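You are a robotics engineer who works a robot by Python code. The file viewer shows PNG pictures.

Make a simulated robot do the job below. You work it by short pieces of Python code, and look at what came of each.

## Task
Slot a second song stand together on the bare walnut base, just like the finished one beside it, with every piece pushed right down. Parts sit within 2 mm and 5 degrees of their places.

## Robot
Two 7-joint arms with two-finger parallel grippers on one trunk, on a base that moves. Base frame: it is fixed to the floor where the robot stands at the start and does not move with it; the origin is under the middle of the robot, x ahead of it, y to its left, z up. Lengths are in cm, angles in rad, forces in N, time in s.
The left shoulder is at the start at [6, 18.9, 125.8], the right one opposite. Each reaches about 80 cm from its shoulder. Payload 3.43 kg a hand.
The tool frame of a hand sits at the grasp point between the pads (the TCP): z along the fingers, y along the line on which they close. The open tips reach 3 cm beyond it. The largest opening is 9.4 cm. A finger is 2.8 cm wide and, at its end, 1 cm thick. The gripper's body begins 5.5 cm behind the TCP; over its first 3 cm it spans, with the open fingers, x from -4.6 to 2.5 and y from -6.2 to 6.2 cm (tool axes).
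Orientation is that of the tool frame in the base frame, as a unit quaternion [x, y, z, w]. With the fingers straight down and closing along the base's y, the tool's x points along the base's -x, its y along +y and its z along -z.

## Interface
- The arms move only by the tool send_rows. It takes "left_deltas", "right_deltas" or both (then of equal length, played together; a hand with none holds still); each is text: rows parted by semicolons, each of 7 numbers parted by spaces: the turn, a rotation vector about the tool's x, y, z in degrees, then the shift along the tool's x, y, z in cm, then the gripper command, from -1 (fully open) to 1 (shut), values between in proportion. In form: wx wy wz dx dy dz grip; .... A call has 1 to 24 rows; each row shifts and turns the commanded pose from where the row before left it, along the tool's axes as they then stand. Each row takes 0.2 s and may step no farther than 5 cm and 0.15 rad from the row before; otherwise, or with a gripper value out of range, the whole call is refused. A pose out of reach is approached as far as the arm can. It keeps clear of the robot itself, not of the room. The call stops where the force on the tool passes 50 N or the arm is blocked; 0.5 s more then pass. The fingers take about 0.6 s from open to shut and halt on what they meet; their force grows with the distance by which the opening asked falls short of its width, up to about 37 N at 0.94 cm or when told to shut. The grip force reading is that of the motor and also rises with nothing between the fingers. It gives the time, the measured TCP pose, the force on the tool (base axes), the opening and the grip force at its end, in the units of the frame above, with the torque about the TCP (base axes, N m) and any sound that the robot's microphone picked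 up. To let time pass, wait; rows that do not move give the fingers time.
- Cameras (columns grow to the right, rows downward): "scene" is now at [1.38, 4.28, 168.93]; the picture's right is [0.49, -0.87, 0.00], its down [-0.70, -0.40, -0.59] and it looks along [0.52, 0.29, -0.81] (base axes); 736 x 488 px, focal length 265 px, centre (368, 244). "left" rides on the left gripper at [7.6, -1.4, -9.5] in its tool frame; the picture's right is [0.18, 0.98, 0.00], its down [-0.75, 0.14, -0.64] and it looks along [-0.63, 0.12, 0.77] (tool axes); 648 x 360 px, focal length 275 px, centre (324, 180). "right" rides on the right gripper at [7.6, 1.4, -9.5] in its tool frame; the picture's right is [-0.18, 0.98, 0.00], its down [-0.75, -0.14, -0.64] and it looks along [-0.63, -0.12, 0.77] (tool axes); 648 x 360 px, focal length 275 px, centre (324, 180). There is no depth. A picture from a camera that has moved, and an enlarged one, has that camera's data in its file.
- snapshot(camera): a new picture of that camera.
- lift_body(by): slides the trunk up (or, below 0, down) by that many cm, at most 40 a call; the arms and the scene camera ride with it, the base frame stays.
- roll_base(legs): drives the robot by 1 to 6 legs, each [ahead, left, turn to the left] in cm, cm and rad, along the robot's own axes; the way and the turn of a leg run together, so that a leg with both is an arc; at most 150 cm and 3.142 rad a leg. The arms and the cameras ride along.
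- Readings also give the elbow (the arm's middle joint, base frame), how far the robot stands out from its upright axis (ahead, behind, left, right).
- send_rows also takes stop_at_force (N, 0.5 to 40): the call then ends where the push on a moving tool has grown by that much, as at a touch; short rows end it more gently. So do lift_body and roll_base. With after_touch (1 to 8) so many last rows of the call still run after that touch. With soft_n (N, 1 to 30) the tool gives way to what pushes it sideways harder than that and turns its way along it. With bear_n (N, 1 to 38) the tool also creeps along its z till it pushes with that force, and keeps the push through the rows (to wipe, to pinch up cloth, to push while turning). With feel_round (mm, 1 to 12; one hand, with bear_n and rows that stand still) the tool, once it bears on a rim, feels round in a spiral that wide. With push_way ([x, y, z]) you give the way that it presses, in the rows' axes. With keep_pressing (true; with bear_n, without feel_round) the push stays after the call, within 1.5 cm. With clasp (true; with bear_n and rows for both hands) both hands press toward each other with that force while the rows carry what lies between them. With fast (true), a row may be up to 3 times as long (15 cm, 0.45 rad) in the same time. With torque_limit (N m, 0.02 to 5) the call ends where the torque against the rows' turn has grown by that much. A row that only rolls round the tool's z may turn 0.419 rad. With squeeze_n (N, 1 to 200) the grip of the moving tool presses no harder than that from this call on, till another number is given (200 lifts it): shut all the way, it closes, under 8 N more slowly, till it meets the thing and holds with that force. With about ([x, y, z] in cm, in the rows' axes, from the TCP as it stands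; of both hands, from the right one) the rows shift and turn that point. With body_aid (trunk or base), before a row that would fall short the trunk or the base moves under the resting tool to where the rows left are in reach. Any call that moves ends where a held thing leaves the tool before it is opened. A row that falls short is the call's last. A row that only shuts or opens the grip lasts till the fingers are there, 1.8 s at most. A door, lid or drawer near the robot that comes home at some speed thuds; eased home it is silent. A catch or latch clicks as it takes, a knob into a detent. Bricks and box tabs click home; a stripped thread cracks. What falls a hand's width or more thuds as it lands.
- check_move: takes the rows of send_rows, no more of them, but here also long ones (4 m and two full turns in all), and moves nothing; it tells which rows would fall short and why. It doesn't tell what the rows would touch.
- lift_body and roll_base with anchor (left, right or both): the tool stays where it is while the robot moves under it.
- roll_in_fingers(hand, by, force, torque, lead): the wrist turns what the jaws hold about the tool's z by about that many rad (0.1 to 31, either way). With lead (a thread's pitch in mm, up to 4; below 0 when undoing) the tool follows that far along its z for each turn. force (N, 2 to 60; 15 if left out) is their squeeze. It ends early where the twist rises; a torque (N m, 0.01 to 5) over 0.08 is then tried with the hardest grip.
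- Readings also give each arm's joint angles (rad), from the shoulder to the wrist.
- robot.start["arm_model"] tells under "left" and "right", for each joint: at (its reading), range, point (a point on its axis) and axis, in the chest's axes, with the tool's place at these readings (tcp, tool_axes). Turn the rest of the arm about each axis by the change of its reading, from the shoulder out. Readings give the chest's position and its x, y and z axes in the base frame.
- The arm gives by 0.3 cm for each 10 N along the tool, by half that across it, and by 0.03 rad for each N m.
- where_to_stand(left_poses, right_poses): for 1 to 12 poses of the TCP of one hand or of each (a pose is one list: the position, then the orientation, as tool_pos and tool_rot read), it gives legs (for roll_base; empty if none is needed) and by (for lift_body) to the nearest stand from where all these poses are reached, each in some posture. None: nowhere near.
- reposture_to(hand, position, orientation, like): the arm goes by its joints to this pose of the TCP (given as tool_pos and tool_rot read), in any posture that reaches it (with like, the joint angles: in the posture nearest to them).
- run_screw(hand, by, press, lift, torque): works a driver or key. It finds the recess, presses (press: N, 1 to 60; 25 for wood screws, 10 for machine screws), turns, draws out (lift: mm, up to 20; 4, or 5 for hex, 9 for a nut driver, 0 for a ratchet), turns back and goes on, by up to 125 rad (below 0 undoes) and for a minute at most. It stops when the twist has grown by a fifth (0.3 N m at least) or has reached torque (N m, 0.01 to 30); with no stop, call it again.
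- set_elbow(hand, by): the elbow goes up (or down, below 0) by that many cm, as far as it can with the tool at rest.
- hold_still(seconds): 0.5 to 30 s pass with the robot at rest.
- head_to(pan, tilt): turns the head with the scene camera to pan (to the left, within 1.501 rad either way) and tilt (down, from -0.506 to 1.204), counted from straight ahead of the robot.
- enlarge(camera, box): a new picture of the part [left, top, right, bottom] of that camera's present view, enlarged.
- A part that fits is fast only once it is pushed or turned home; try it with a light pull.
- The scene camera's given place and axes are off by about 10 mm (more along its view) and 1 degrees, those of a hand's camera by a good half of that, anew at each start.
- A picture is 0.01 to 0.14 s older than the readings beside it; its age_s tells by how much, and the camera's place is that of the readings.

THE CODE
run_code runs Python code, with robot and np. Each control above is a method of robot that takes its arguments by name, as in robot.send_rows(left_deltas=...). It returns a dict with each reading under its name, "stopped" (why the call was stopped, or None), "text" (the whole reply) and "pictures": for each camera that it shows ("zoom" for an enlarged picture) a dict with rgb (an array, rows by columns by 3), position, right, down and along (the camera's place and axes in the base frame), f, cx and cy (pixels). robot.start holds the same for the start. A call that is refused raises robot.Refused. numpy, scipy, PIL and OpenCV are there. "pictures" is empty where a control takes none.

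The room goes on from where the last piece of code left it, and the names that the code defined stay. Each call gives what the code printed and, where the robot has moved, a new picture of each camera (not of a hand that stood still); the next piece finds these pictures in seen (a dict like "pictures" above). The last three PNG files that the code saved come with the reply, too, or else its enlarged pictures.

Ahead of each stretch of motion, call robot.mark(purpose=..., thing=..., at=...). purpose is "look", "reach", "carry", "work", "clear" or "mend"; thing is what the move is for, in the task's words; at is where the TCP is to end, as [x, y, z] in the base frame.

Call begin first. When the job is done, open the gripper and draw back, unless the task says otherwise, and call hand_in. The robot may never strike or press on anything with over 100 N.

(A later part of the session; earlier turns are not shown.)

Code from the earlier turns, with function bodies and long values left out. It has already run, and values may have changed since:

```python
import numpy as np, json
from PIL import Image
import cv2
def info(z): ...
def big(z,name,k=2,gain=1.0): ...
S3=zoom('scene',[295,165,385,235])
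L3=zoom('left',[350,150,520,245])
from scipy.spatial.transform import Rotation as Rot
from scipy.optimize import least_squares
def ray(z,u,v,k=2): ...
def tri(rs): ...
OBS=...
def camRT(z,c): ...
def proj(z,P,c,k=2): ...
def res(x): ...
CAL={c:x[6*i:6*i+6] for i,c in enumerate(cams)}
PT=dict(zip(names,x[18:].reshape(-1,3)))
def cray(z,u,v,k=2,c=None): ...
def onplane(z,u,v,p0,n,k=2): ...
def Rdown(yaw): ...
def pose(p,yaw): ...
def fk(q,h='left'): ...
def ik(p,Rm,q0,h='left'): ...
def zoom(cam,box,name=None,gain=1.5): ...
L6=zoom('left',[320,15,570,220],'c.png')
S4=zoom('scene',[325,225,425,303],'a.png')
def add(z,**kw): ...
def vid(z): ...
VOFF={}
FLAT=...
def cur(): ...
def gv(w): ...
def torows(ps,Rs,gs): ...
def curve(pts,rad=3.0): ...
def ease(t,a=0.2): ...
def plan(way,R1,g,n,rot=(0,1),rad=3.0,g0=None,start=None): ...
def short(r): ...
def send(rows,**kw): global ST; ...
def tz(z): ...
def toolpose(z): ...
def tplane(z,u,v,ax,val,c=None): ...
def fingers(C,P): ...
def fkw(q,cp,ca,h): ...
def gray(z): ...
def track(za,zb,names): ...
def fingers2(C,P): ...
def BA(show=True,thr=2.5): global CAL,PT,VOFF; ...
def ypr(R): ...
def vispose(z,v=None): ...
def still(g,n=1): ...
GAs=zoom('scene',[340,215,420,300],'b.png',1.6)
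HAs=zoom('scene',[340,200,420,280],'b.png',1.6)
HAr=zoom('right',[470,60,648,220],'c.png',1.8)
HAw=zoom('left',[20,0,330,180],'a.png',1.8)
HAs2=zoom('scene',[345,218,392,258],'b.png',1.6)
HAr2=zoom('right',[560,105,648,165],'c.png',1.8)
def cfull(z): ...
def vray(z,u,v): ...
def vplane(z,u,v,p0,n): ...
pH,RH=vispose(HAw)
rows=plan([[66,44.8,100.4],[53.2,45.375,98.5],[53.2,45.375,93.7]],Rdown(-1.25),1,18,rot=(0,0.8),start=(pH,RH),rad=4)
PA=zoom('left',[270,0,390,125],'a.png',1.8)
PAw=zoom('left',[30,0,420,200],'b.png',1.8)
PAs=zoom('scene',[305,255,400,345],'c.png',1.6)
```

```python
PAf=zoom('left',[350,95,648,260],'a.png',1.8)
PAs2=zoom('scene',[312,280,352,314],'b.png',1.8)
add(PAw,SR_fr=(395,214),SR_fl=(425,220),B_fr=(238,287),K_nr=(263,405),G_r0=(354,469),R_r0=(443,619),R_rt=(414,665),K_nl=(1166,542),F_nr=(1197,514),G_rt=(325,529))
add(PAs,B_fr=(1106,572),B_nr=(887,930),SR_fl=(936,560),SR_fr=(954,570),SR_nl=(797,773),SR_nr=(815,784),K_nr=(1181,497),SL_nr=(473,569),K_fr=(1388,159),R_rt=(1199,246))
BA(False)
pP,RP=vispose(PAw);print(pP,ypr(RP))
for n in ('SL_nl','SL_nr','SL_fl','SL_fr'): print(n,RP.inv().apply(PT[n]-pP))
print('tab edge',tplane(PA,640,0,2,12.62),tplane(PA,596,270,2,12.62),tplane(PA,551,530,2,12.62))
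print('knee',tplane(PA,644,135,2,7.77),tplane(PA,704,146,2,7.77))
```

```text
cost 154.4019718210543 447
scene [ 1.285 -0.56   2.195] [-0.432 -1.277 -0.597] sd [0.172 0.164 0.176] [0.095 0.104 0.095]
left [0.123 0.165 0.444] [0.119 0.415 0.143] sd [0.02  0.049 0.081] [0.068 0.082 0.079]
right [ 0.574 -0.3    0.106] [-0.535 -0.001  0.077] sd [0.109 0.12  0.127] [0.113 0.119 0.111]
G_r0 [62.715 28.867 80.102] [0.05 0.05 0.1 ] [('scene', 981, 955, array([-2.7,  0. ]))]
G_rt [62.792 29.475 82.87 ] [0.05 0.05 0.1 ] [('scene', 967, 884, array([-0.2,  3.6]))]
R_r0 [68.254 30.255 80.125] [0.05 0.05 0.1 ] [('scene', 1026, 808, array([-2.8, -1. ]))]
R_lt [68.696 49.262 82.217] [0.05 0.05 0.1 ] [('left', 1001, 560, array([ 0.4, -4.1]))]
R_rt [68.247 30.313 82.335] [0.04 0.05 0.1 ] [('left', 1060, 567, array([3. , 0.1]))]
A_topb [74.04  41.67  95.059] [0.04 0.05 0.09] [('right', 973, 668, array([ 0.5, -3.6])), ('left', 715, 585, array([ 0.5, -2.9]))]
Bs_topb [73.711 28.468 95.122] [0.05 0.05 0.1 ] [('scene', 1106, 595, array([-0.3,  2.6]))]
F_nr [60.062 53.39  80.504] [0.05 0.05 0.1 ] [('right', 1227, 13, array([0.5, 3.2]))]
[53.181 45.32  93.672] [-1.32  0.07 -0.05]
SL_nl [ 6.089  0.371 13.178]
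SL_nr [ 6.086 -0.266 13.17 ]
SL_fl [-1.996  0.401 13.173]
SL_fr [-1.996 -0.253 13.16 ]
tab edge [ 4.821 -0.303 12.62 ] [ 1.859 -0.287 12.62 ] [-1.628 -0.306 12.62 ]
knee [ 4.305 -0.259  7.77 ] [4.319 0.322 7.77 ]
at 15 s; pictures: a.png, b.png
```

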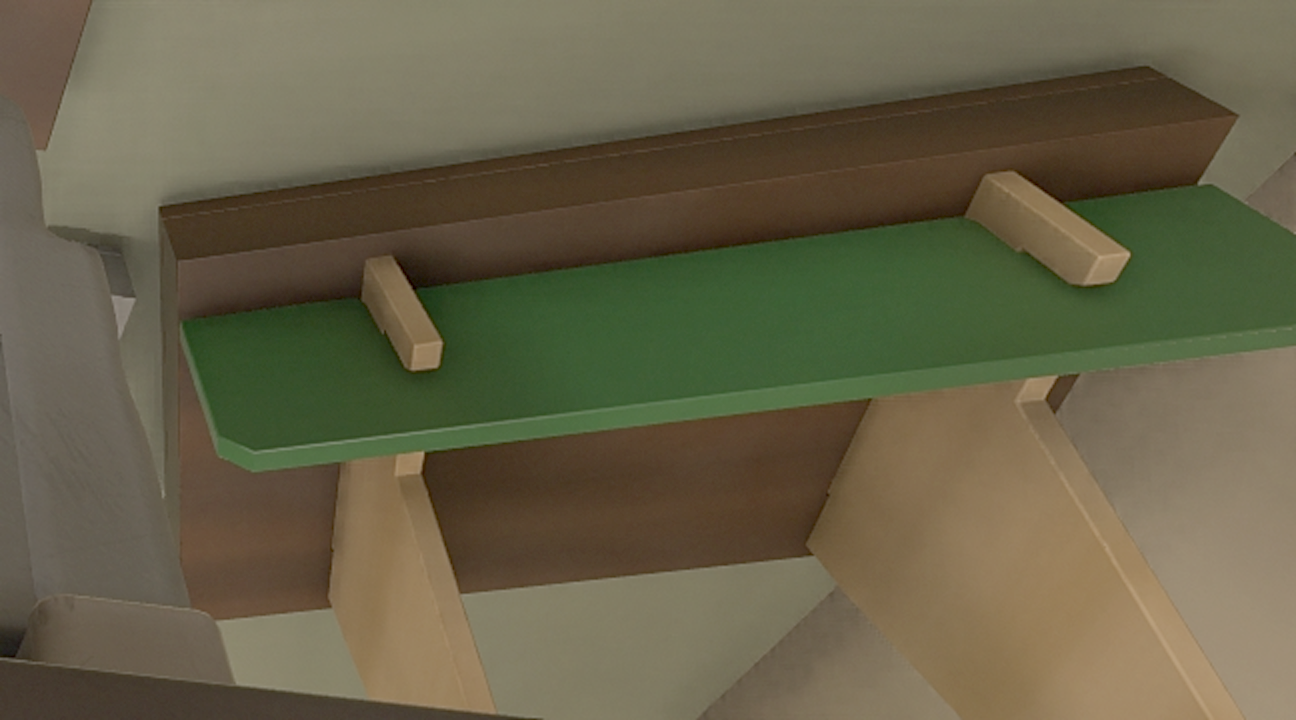

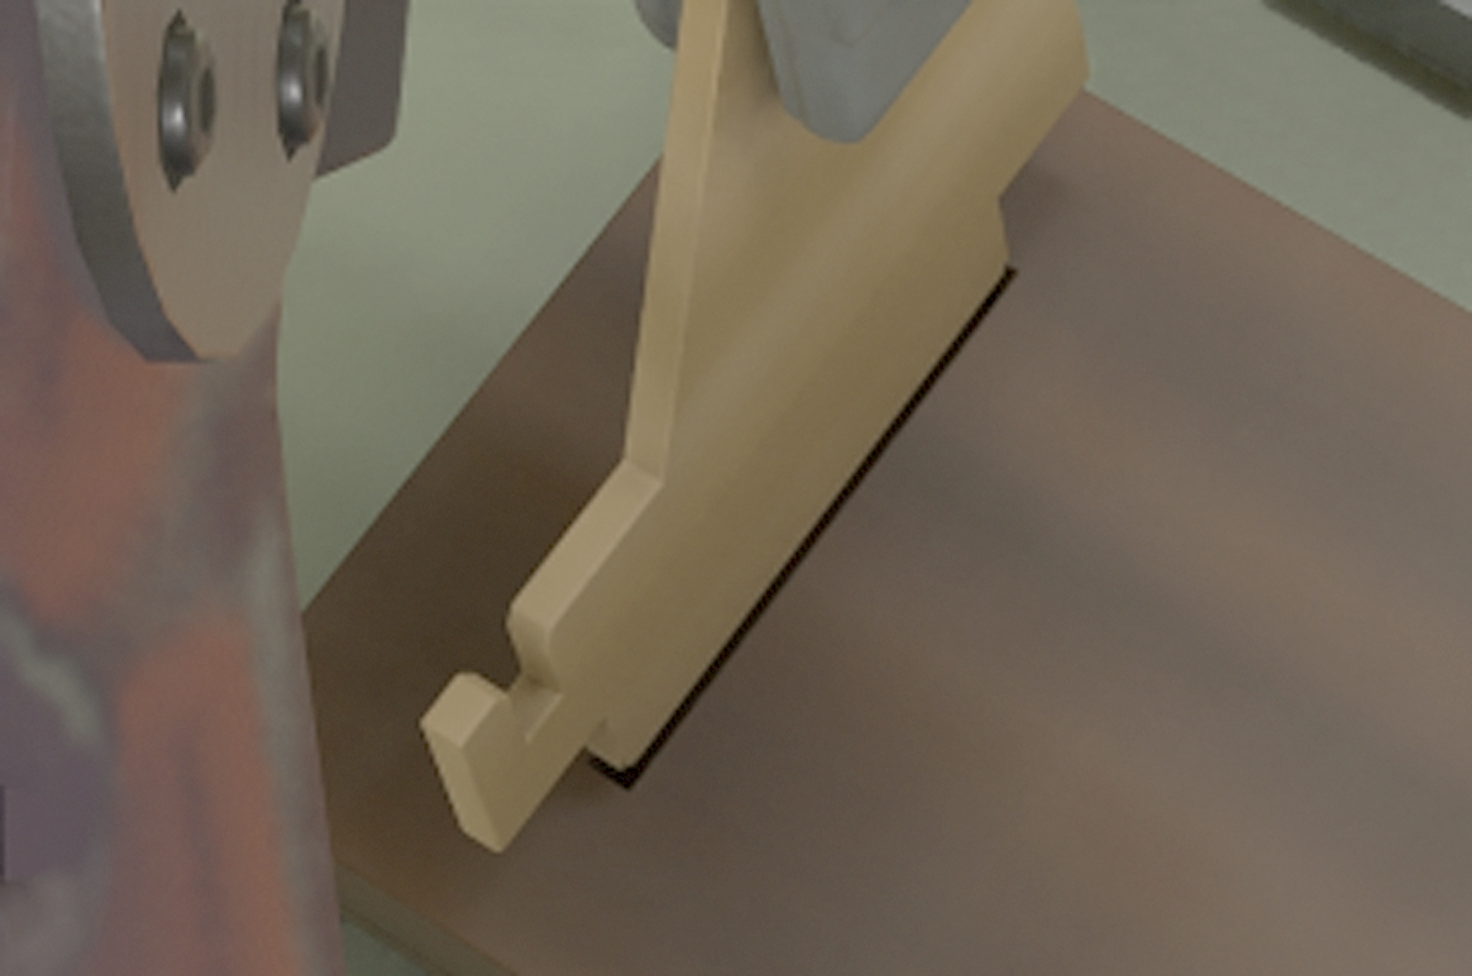

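```python
f=lambda z,u,v,y=-.295: RP.inv().apply(vplane(z,u,v,pP+RP.apply([0,y,0]),RP.apply([0,1,0]))-pP)
g=lambda z,u,v,zz: RP.inv().apply(vplane(z,u,v,pP+RP.apply([0,0,zz]),RP.apply([0,0,1]))-pP)
print('slot',g(PAs2,630,789,13.17),g(PAs2,1018,271,13.16))
print('tab',g(PAs2,636,762,12.62),g(PAs2,1006,269,12.62))
print('toe0',g(PAs2,499,854,10.87),'heel',g(PAs2,1090,83,10.87),'tabb',g(PAs2,999,201,10.87),'knee',g(PAs2,662,479,7.77),g(PAs2,624,458,7.77))
```

```text
slot [ 6.078 -0.255 13.17 ] [-1.996 -0.241 13.16 ]
tab [ 5.911 -0.309 12.62 ] [-1.747 -0.294 12.62 ]
toe0 [ 8.131 -0.279 10.87 ] heel [-3.756 -0.342 10.87 ] tabb [-1.833 -0.326 10.87 ] knee [ 4.267 -0.241  7.77 ] [4.289 0.294 7.77 ]
at 15 s; pictures: none, as the robot has not moved
```

```python
def R_(*rows): return '; '.join(' '.join('%.4f'%a for a in r) for r in rows)
robot.mark(purpose='carry',thing='first side piece into the left slot of the walnut base',at=[53.2,45.4,91.37])
rows=R_([0,0,0,-.035,.075,.12,1],[0,0,0,0,0,.18,1],[0,0,0,0,0,.25,1],[0,0,0,0,0,.25,1],*[[0,0,0,0,0,.3,1]]*4,*[[0,0,0,0,0,.2,1]]*3)
send(rows,stop_at_force=6)
QAs=zoom('scene',[312,280,352,314],'b.png',1.8)
QAw=zoom('left',[30,0,420,200],'a.png',1.8)
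```

```text
t 17.5 stop stopped in row 11 (left hand): the force on the tool changed by as much as was asked; the commanded pose now lies on the row's line, as far along as the tool got pos [53.32 45.4  91.65] yaw/tilt [-1.26  0.12 -0.11] F [0.8, -1.2, 0.9] T [-0.14, -0.02, 0.07] w 0.96 37.0 q [0.545, 0.473, 0.997, 1.487, 0.003, 0.188, -0.572]
   | left joints allow a turn about the tool's z of: [2.443, -3.491]
   | stopped in row 11 (left hand): the force on the tool changed by as much as was asked; the commanded pose now lies on the row's line, as far along as the tool got
at 18 s; pictures: scene, left, b.png, a.png
```

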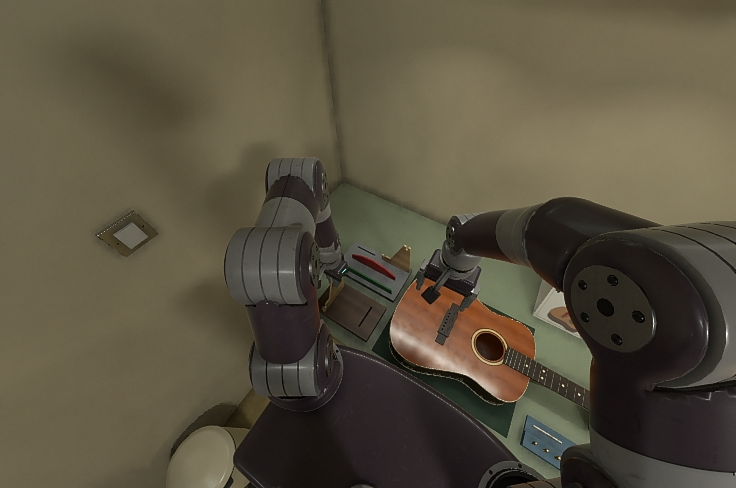

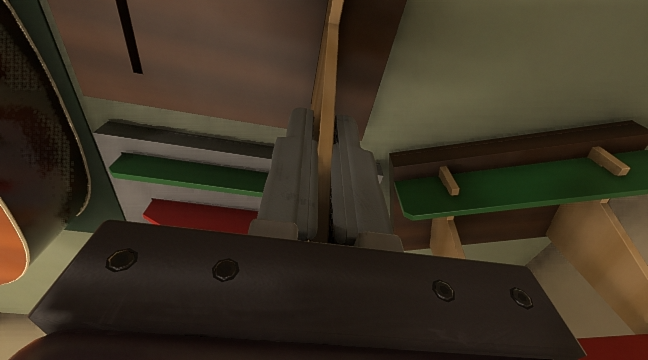

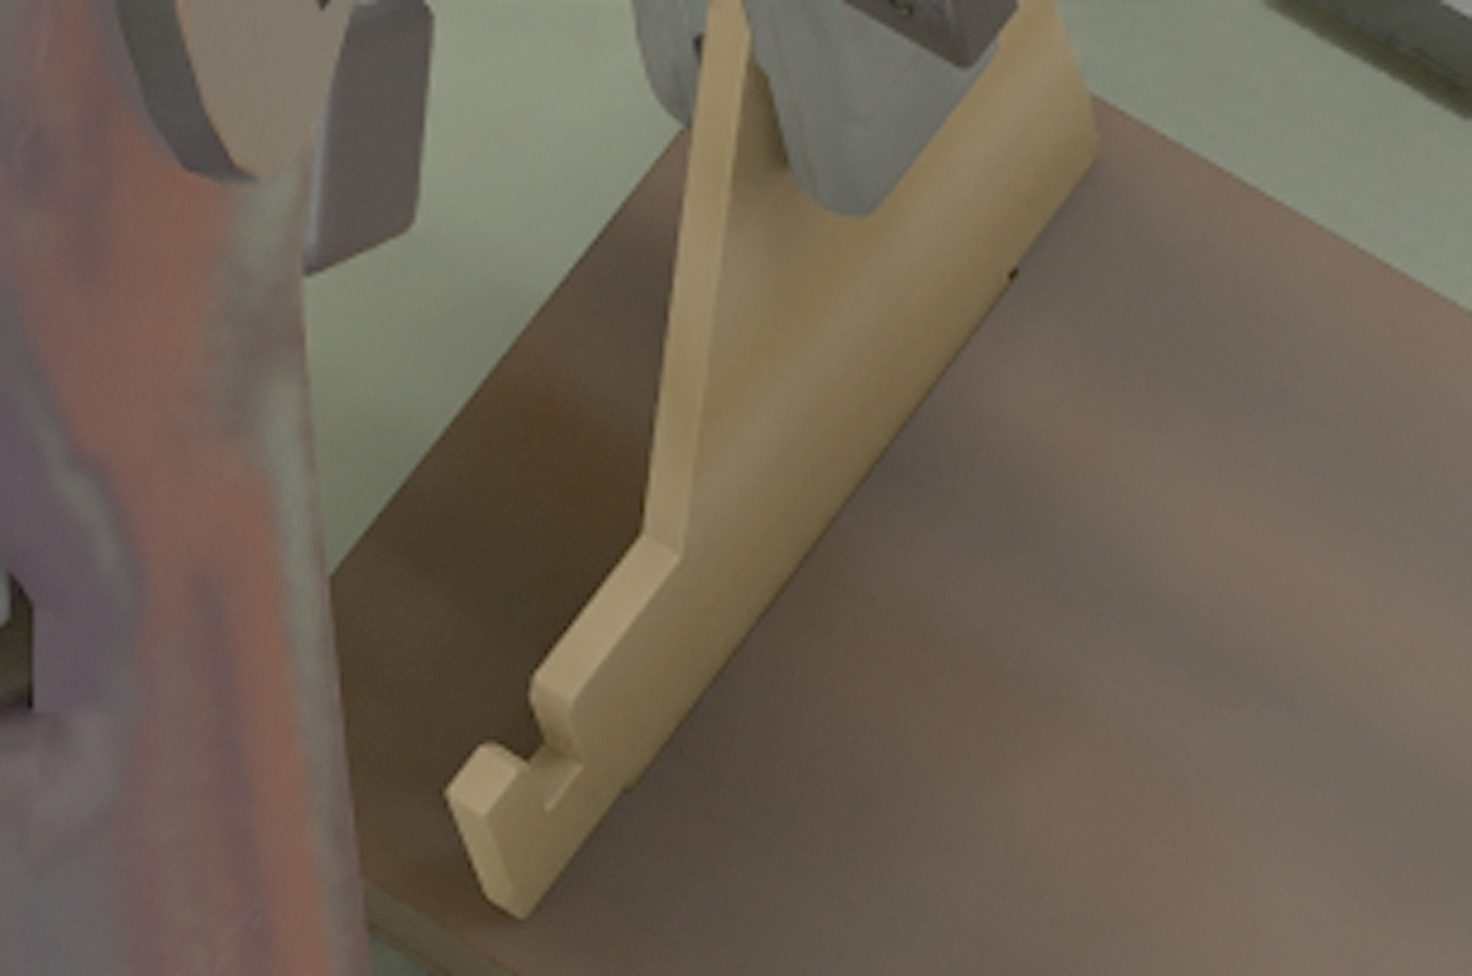

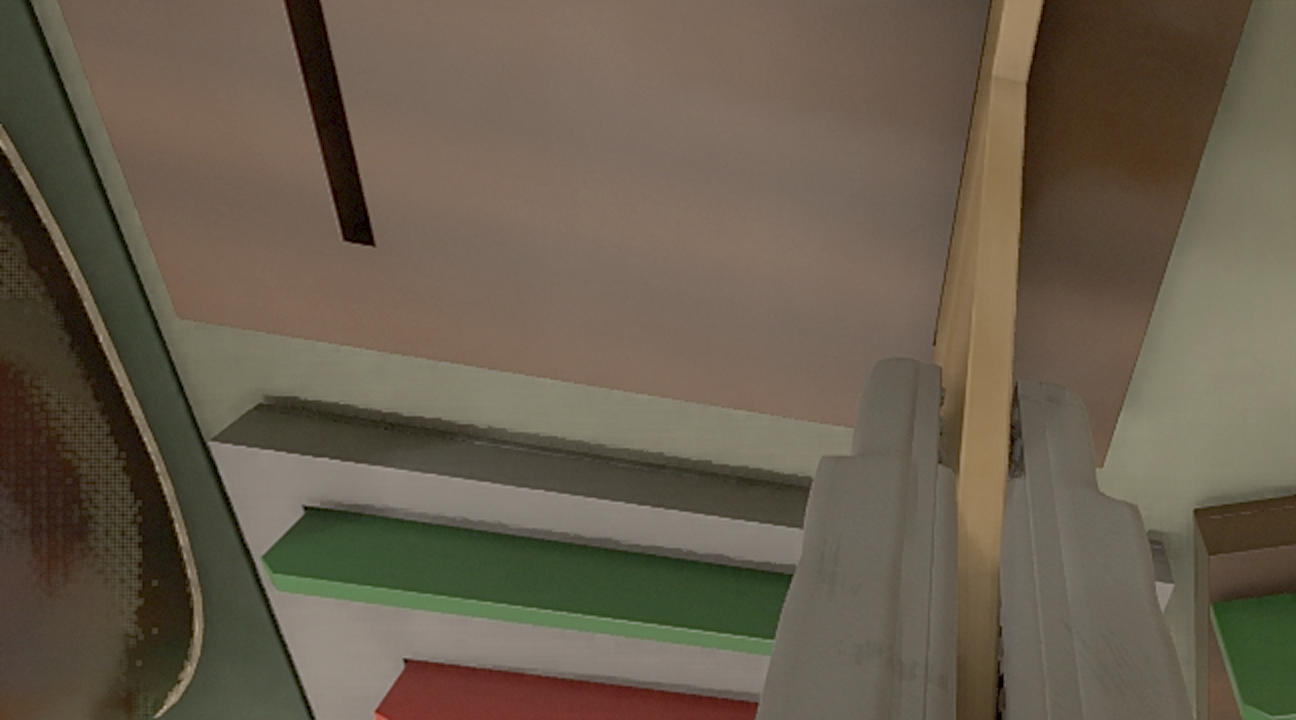

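```python
def pnp(obs,show=True):
    z0=obs[0][0];c=CAL[z0['cam']]
    def r(v): return np.r_[np.concatenate([proj(z,PT[n],c+v)[0]-[u,w] for z,n,u,w in obs])/1.2,v/([.1]*3+[.002]*3)]
    s=least_squares(r,np.zeros(6),loss='soft_l1',f_scale=1.5);VOFF[vid(z0)]=s.x
    if show: print('pnp res',(s.fun[:-6]*1.2).round(1))
    if z0['cam']=='left':
        p,R=vispose(z0);print('  tool',p,ypr(R));return p,R
def ob(z,**kw): return [(z,n,u,v) for n,(u,v) in kw.items()]
pQ,RQ=pnp(ob(QAw,SR_fr=(343,240),SR_fl=(376,247),B_fr=(177,317),K_nr=(211,440),G_r0=(308,507),R_r0=(408,660),R_rt=(375,713),K_nl=(1174,585),F_nr=(1208,556)))
robot.mark(purpose='work',thing='press the first side piece right down',at=[53.2,45.4,91.37])
send(still(1,8),bear_n=18)
QAs=zoom('scene',[312,280,352,314],'b.png',1.8)
QAw=zoom('left',[30,0,420,200],'a.png',1.8)
```

```text
pnp res [ 0.7  0.8 -0.7 -0.3  0.9 -0.4 -1.9  0.8  0.4  0.4  0.2  0.1 -0.7 -0.7 -0.  -0.4  0.5 -0.3]
  tool [53.221 45.465 91.578] [-1.21  0.15 -0.21]
t 19.4 stop None pos [53.32 45.38 91.64] yaw/tilt [-1.26  0.11  0.12] F [-1.0, -1.6, 16.4] T [-0.17, 0.29, -0.01] w 0.96 37.1 q [0.543, 0.478, 0.995, 1.482, -0.01, 0.188, -0.557]
   | left joints allow a turn about the tool's z of: [2.443, -3.491]
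at 19 s; pictures: scene, b.png, a.png
```

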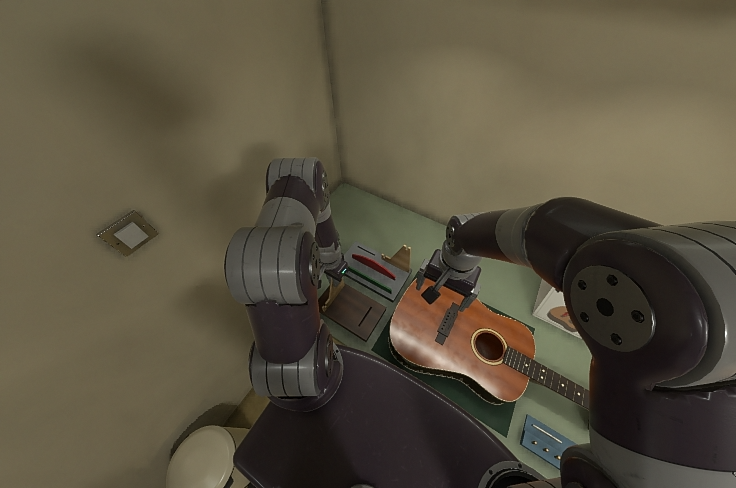

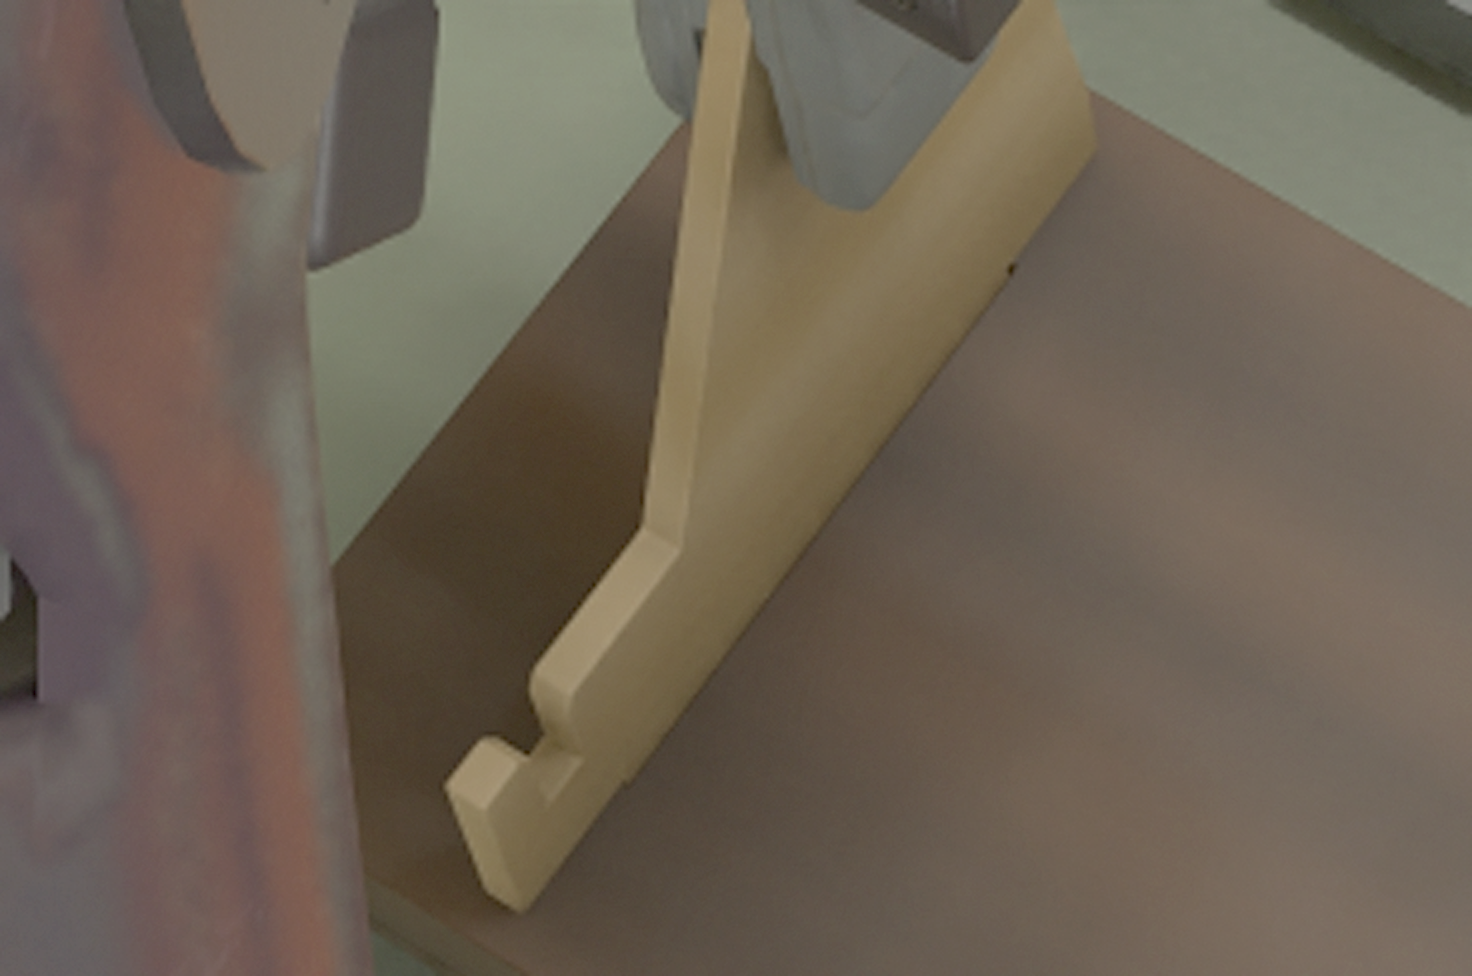

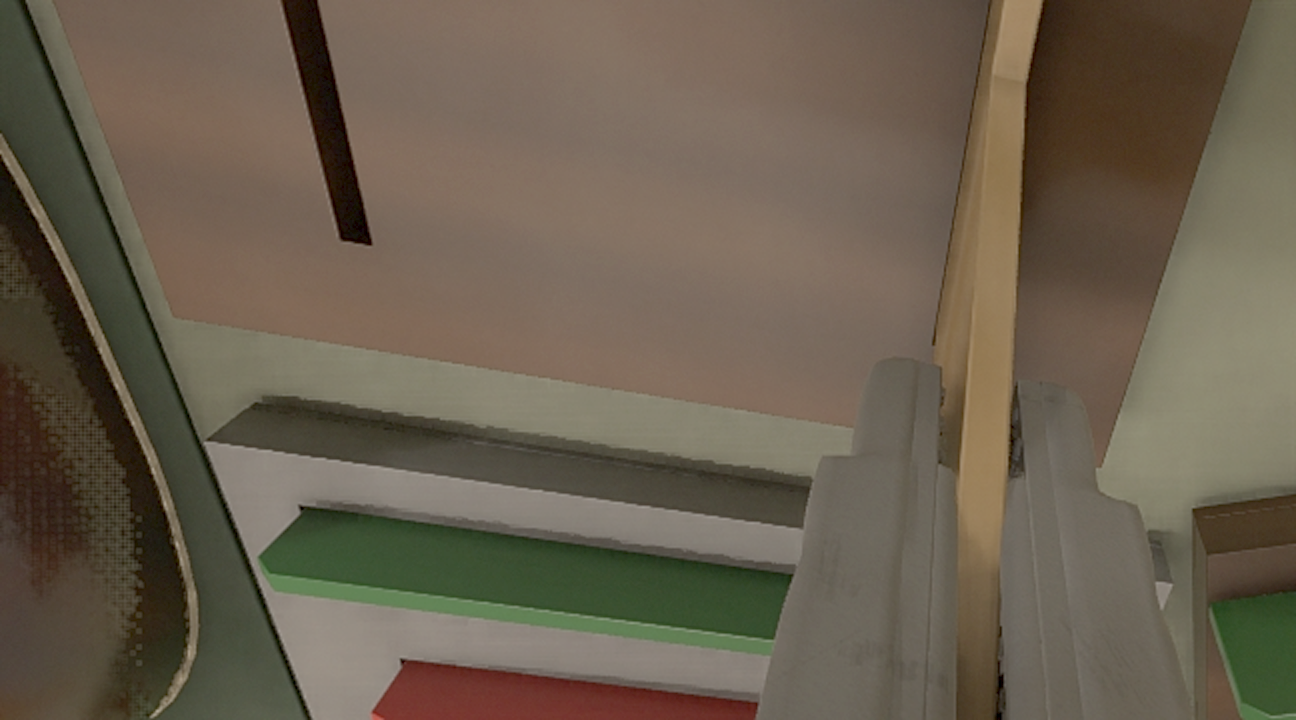

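```python
add(L3,F1_t0r=(300,277),F1_t0l=(326,274),F1_t1r=(326,369),F1_t1l=(353,367),F1_kr=(325,490),F1_kl=(350,489),FG_r0=(123,330),FG_rt=(176,469),FG_l0=(1100,227),FG_l1=(1192,347))
add(L6,F1_t0r=(369,141),F1_t0l=(386,138),F1_t1r=(381,167),F1_t1l=(400,164),F1_kr=(386,279),F1_kl=(403,277),F2_t0r=(753,85),F2_t1r=(798,108),F2_t1l=(815,105),F2_kr=(771,229),F2_kl=(788,227),FG_r0=(256,187),FG_rt=(277,227),FG_l0=(895,94),FG_l1=(961,125),FR_r0=(343,560),FR_r1=(356,644),F1_topr=(444,591),F1_topl=(466,589))
add(PAf,F1_t0r=(365,259),F1_t0l=(391,256),F1_t1r=(411,345),F1_t1l=(442,342),F1_kr=(397,476),F1_kl=(422,473),F2_t0r=(987,174),F2_t1r=(1098,256),F2_t1l=(1131,253),F2_kr=(1016,403),F2_kl=(1044,400),F_nl=(1239,115),F_nr=(177,260),B_fl=(46,151),FG_r0=(184,321),FG_rt=(254,451),FG_l0=(1211,184))
add(S4,F1_t0r=(54,509),F1_t0l=(35,506),F1_t1r=(41,449),F1_t1l=(21,446),F1_kr=(78,351),F1_kl=(61,348),FG_r0=(193,505),FG_rt=(163,421))
add(S3,FR_r0=(718,309),FR_r1=(705,206),F1_topr=(612,235),F1_topl=(591,233),F_fr=(827,521))
BA(False)
for n in PT:
    if n[0]=='F' or n[:2] in('A_','Bs'): print(n,PT[n],round(PT[n][2]-PT['F_nr'][2],2))
pQ,RQ=pnp(ob(QAw,SR_fr=(340,239),SR_fl=(373,246),B_fr=(173,317),K_nr=(206,440),G_r0=(304,507),R_r0=(405,660),R_rt=(372,713),K_nl=(1173,583),F_nr=(1207,554)))
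print(PT['K_nr'],PT['A_tabb'])
```

```text
cost 187.44539723812994 508
scene [ 1.228 -0.514  2.189] [-0.406 -1.248 -0.606] sd [0.167 0.159 0.174] [0.092 0.102 0.094]
left [0.121 0.164 0.441] [0.119 0.424 0.148] sd [0.02  0.049 0.08 ] [0.067 0.078 0.078]
right [ 0.58  -0.317  0.093] [-0.553 -0.01   0.083] sd [0.108 0.118 0.126] [0.112 0.119 0.11 ]
G_r0 [62.714 28.871 80.097] [0.05 0.05 0.1 ] [('scene', 981, 955, array([-2.7,  0.1]))]
G_rt [62.791 29.479 82.866] [0.05 0.05 0.1 ] [('scene', 967, 884, array([-0.2,  3.6]))]
R_r0 [68.255 30.259 80.12 ] [0.05 0.05 0.1 ] [('scene', 1026, 808, array([-2.9, -1. ]))]
R_lt [68.7   49.268 82.213] [0.05 0.05 0.1 ] [('left', 1001, 560, array([ 0.4, -4.2]))]
R_rt [68.246 30.317 82.333] [0.04 0.05 0.1 ] [('left', 1060, 567, array([3., 0.]))]
A_topb [74.037 41.675 95.062] [0.04 0.05 0.09] [('right', 973, 668, array([ 0.5, -3.6])), ('left', 715, 585, array([ 0.5, -3.1]))]
Bs_topb [73.707 28.475 95.124] [0.05 0.05 0.1 ] [('scene', 1106, 595, array([-0.3,  2.6]))]
F_nr [60.06  53.4   80.499] [0.05 0.05 0.1 ] [('right', 1227, 13, array([0.7, 3. ]))]
F1_t0l [59.102 58.122 80.611] [0.07 0.06 0.12] [('scene', 35, 506, array([ 2.8, -0.2]))]
F1_t1r [59.343 57.587 83.642] [0.07 0.06 0.12] [('scene', 41, 449, array([-0.2,  5.7]))]
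F1_t1l [59.115 58.129 83.716] [0.07 0.07 0.12] [('scene', 21, 446, array([0.2, 5.1]))]
FG_rt [61.308 54.484 85.302] [0.07 0.05 0.11] [('scene', 163, 421, array([-6.3,  0.2]))]
A_toe0 [74.117 52.218 80.357] -0.14
A_toe1 [74.316 52.308 83.195] 2.7
A_knee [74.128 48.462 83.365] 2.87
A_topf [74.059 44.064 95.134] 14.63
A_topb [74.037 41.675 95.062] 14.56
Bs_heel [73.7   27.083 80.223] -0.28
A_heel [73.998 40.293 80.218] -0.28
A_tabb [73.978 42.102 80.089] -0.41
Bs_tabb [73.631 28.94  80.19 ] -0.31
Bs_topb [73.707 28.475 95.124] 14.62
A_tabf [74.139 50.412 80.107] -0.39
A_nb1 [73.981 43.223 93.58 ] 13.08
A_nb2 [73.955 42.587 93.601] 13.1
Bs_toe0 [73.952 39.023 80.207] -0.29
Bs_toe1 [73.901 39.041 83.385] 2.89
Bs_knee [73.837 35.249 83.312] 2.81
Bs_topf [73.765 30.897 95.129] 14.63
Bs_tabf [73.819 37.238 80.143] -0.36
F_nr [60.06  53.4   80.499] 0.0
F_fr [72.507 57.655 80.506] 0.01
F_nl [53.023 74.202 80.499] -0.0
F1_t0r [59.295 57.572 80.606] 0.11
F1_t0l [59.102 58.122 80.611] 0.11
F1_t1r [59.343 57.587 83.642] 3.14
F1_t1l [59.115 58.129 83.716] 3.22
F1_kr [62.838 58.798 83.805] 3.31
F1_kl [62.668 59.33  83.811] 3.31
FG_r0 [61.512 53.986 80.754] 0.25
FG_rt [61.308 54.484 85.302] 4.8
FG_l0 [54.473 74.72  80.751] 0.25
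FG_l1 [54.463 74.694 84.725] 4.23
F2_t0r [55.111 69.949 80.556] 0.06
F2_t1r [55.15  70.051 83.562] 3.06
F2_t1l [54.933 70.465 83.689] 3.19
F2_kr [58.766 71.227 83.674] 3.18
F2_kl [58.594 71.761 83.675] 3.18
FR_r0 [68.816 57.998 92.406] 11.91
FR_r1 [68.783 57.956 96.358] 15.86
F1_topr [67.027 60.13  95.618] 15.12
F1_topl [66.847 60.739 95.581] 15.08
pnp res [ 0.6  0.7 -0.7 -0.4  0.4 -1.1 -1.1  0.5  0.9  0.3  0.4  0.3 -0.4 -0.3 -0.6  0.   0.  -0. ]
  tool [53.234 45.435 91.591] [-1.13  0.11  0.09]
[60.941 26.965 80.097] [73.978 42.102 80.089]
at 19 s; pictures: none, as the robot has not moved
```

```python
def crop(z,u,v,half_cm,dist,size=480,gain=1.8):
    h=half_cm*z['f']/dist;s=size/(2*h)
    M=np.array([[s,0,size/2-s*(u/2-.5)],[0,s,size/2-s*(v/2-.5)]])
    im=cv2.warpAffine(z['rgb'],M,(size,size),flags=cv2.INTER_CUBIC)
    return (255*(im/255.)**(1/gain)).astype(np.uint8)
a=np.hstack([crop(QAs,1012,270,2.2,99),crop(S4,153,250,2.2,111),crop(S3,683,559,2.2,125)])
b=np.hstack([crop(QAs,625,785,2.2,97),crop(PAf,829,493,2.2,42),crop(GAs,1017,646,2.2,104)])
Image.fromarray(np.vstack([a,b])).save('a.png')
QL=zoom('left',[285,50,345,110],'b.png',1.8)
```

```text
at 19 s; pictures: a.png, b.png
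```

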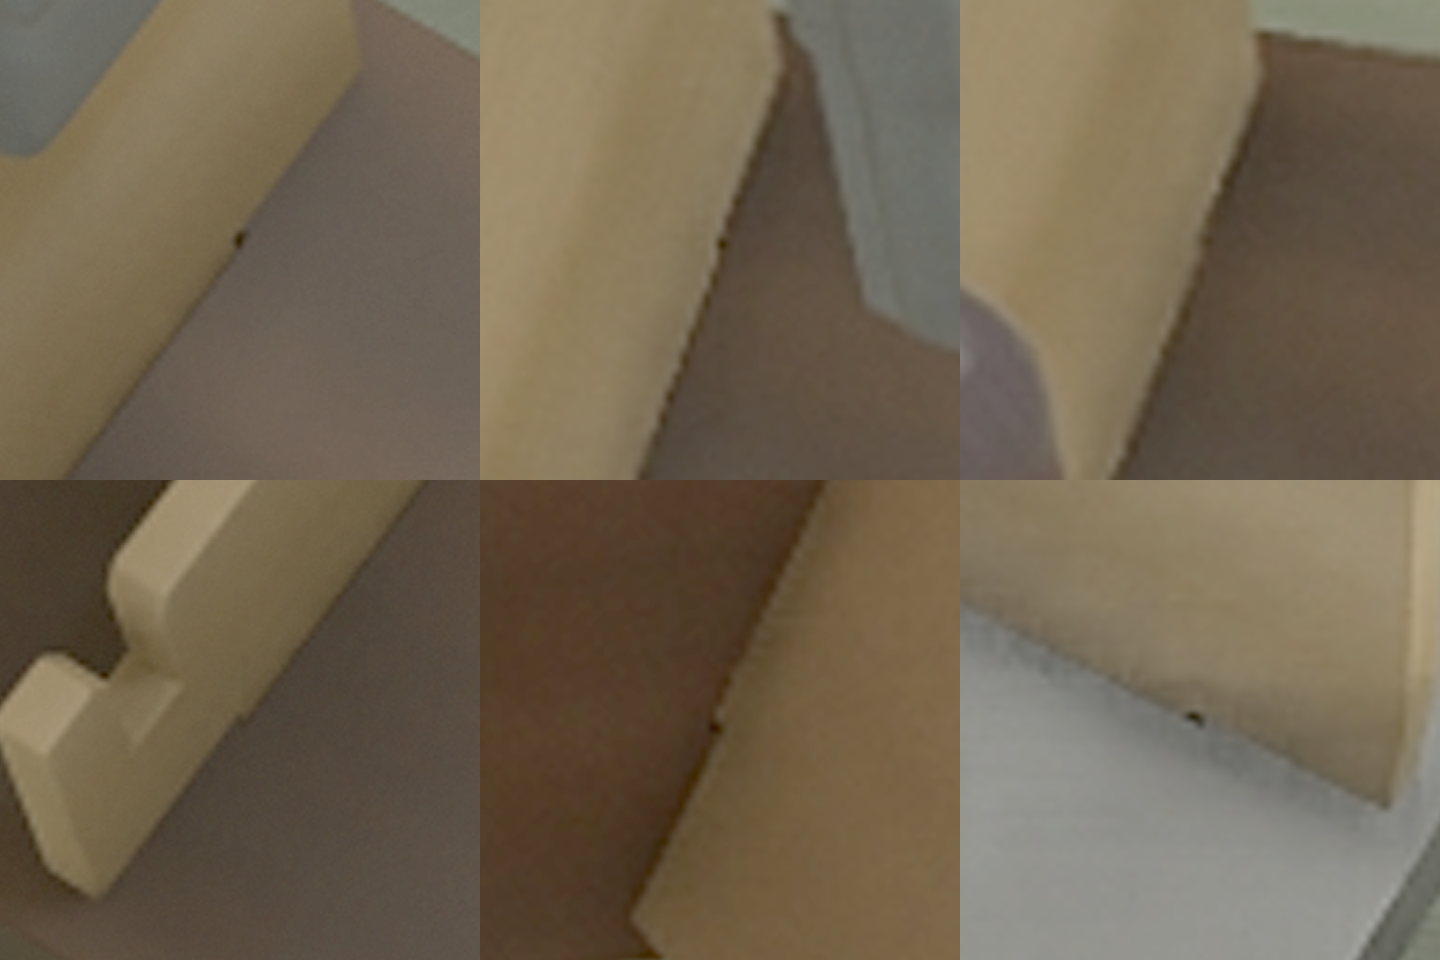

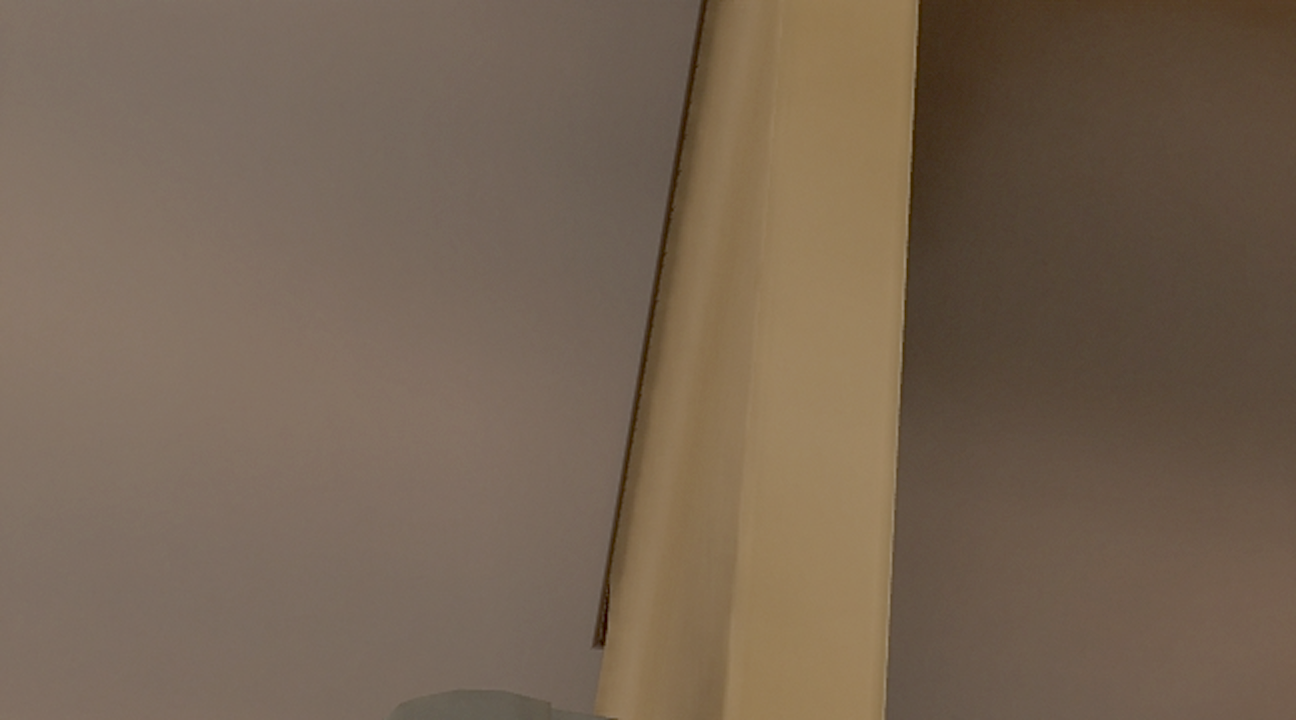

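```python
def curveN(pts,rad):
    pts=[np.array(p,float) for p in pts];out=[pts[0]]
    for a,b,c in zip(pts,pts[1:],pts[2:]):
        r1=min(rad,np.linalg.norm(b-a)/2);r2=min(rad,np.linalg.norm(c-b)/2)
        s=b+(a-b)/np.linalg.norm(a-b)*r1;e=b+(c-b)/np.linalg.norm(c-b)*r2
        out+=[(1-t)**2*s+2*t*(1-t)*b+t*t*e for t in np.linspace(0,1,12)]
    out.append(pts[-1]);out=np.array(out)
    L=np.r_[0,np.cumsum(np.linalg.norm(np.diff(out,axis=0),axis=1))]
    return lambda s: np.array([np.interp(s*L[-1],L,out[:,k]) for k in range(out.shape[1])])
def plan4(start,way,g,n,rad=3.0,k=0.35,a=0.17):
    p0,R0=start;y0=(R0*Rot.from_quat([0,1,0,0]).inv()).as_euler('zyx',degrees=True)[0]
    tilt=(R0*Rdown(y0).inv()).as_rotvec()
    f=curveN([[*p0,y0*k]]+[[*w[:3],w[3]*k] for w in way],rad);S=ease(np.linspace(0,1,n+1),a)
    X=np.array([f(s) for s in S])
    Rs=[Rot.from_rotvec(tilt*np.clip((0.7-s)/0.5,0,1))*Rdown(x[3]/k) for s,x in zip(S,X)]
    plan4.X=np.c_[X[:,:3],X[:,3]/k]
    return torows(X[:,:3],Rs,[g]*(n+1))
rows=still(gv(3.2))+'; '+plan4((pQ,RQ),[[pQ[0],pQ[1],102.3,-1.1],[74.06,30.85,102,-91.3],[74.06,30.85,91.05,-91.3]],gv(3.2),23)
print(plan4.X)
c=robot.check_move(left_deltas=rows)['text'];print(c)
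if c.startswith('every row'):
    robot.mark(purpose='reach',thing='second side piece',at=[74.06,30.85,91.05])
    send(rows)
    GBw=zoom('left',[0,0,400,200],'a.png',1.8)
```

```text
[[ 53.234  45.435  91.591  -1.13 ]
 [ 53.234  45.435  91.993  -1.128]
 [ 53.234  45.435  93.197  -1.125]
 [ 53.234  45.435  95.204  -1.12 ]
 [ 53.234  45.435  98.011  -1.112]
 [ 53.439  45.291 101.086  -1.992]
 [ 54.844  44.307 102.277  -8.074]
 [ 56.457  43.178 102.254 -15.059]
 [ 58.07   42.048 102.23  -22.044]
 [ 59.682  40.919 102.207 -29.029]
 [ 61.295  39.79  102.184 -36.014]
 [ 62.908  38.66  102.161 -42.999]
 [ 64.521  37.531 102.137 -49.984]
 [ 66.133  36.401 102.114 -56.969]
 [ 67.746  35.272 102.091 -63.953]
 [ 69.359  34.142 102.068 -70.938]
 [ 70.972  33.013 102.044 -77.923]
 [ 72.584  31.884 102.015 -84.908]
 [ 73.909  30.956 100.568 -90.645]
 [ 74.06   30.85   97.469 -91.3  ]
 [ 74.06   30.85   94.663 -91.3  ]
 [ 74.06   30.85   92.656 -91.3  ]
 [ 74.06   30.85   91.451 -91.3  ]
 [ 74.06   30.85   91.05  -91.3  ]]
every row is in reach
t 24.8 stop None pos [74.16 30.7  90.53] yaw/tilt [-91.13  -0.16  -0.  ] F [0.3, 0.1, 0.1] T [0.0, 0.01, 0.01] w 3.23 0.2 q [0.037, 0.993, 0.579, 0.944, -0.002, 0.62, -1.628]
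   | left joints allow a turn about the tool's z of: [1.222, -4.538]
at 25 s; pictures: scene, left, a.png
```

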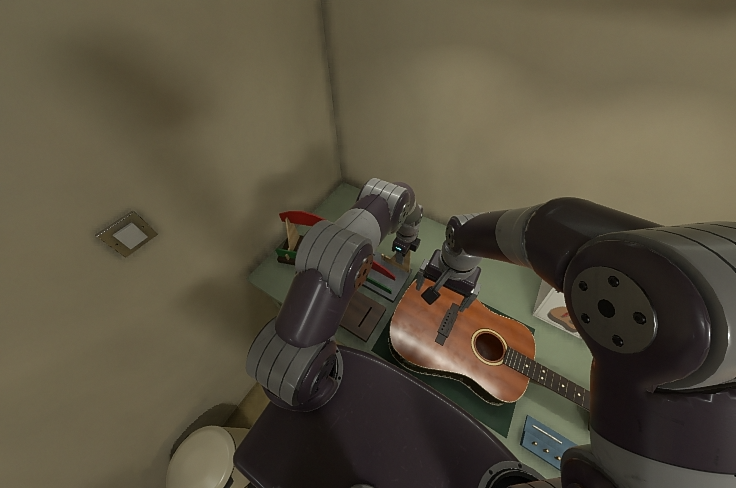

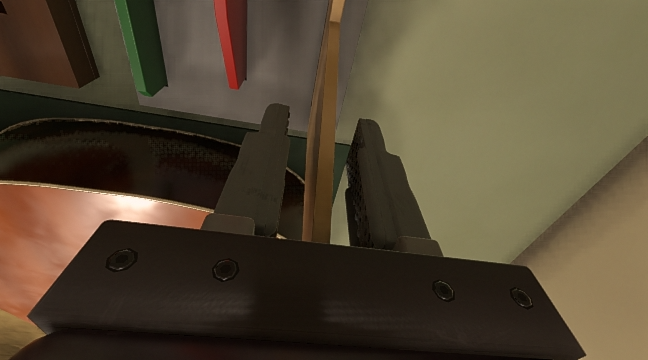

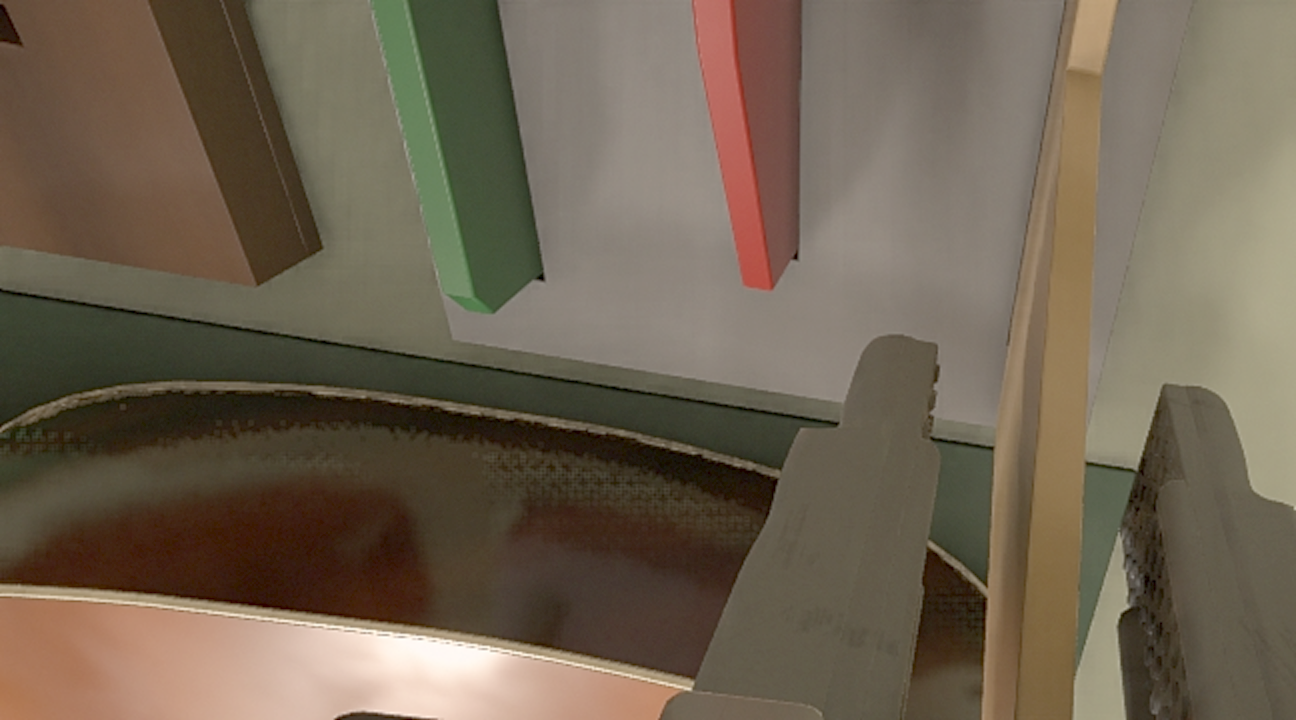

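```python
pB,RB=pnp(ob(GBw,SR_fr=(23,46),B_fr=(256,287),Bb_fr=(323,248),K_nr=(452,339),G_r0b=(545,281),R_rt=(745,287),Bs_knee=(1067,68),G_rt=(446,294)))
for n in ['Bs_toe0','Bs_heel','Bs_tabf','Bs_tabb','Bs_knee','Bs_topf','Bs_topb']: print(n,RB.inv().apply(PT[n]-pB))
zk=RB.inv().apply(PT['Bs_knee']-pB)[2]
print(tplane(GBw,1067,68,2,zk),tplane(GBw,1104,74,2,zk))
print(tplane(GBw,1020,715,2,-1.5),tplane(GBw,1076,715,2,-1.3))
FS=zoom('scene',[262,200,335,275],'a.png',1.6)
```

```text
pnp res [-1.3 -0.8 -0.3 -0.2  0.9  1.8  0.4 -0.3  0.7  1.6 -1.4 -1.3 -0.3  0.5  2.2 -0.4]
  tool [74.046 30.725 90.453] [-91.15  -0.16  -0.  ]
Bs_toe0 [ 8.293 -0.289 10.246]
Bs_heel [-3.649 -0.302 10.229]
Bs_tabf [ 6.507 -0.387 10.309]
Bs_tabb [-1.794 -0.409 10.261]
Bs_knee [ 4.519 -0.32   7.141]
Bs_topf [ 0.166 -0.272 -4.677]
Bs_topb [-2.256 -0.281 -4.672]
[ 4.526 -0.316  7.141] [4.553 0.292 7.141]
[-1.37   0.056 -1.5  ] [-1.46   0.821 -1.3  ]
at 25 s; pictures: a.png
```

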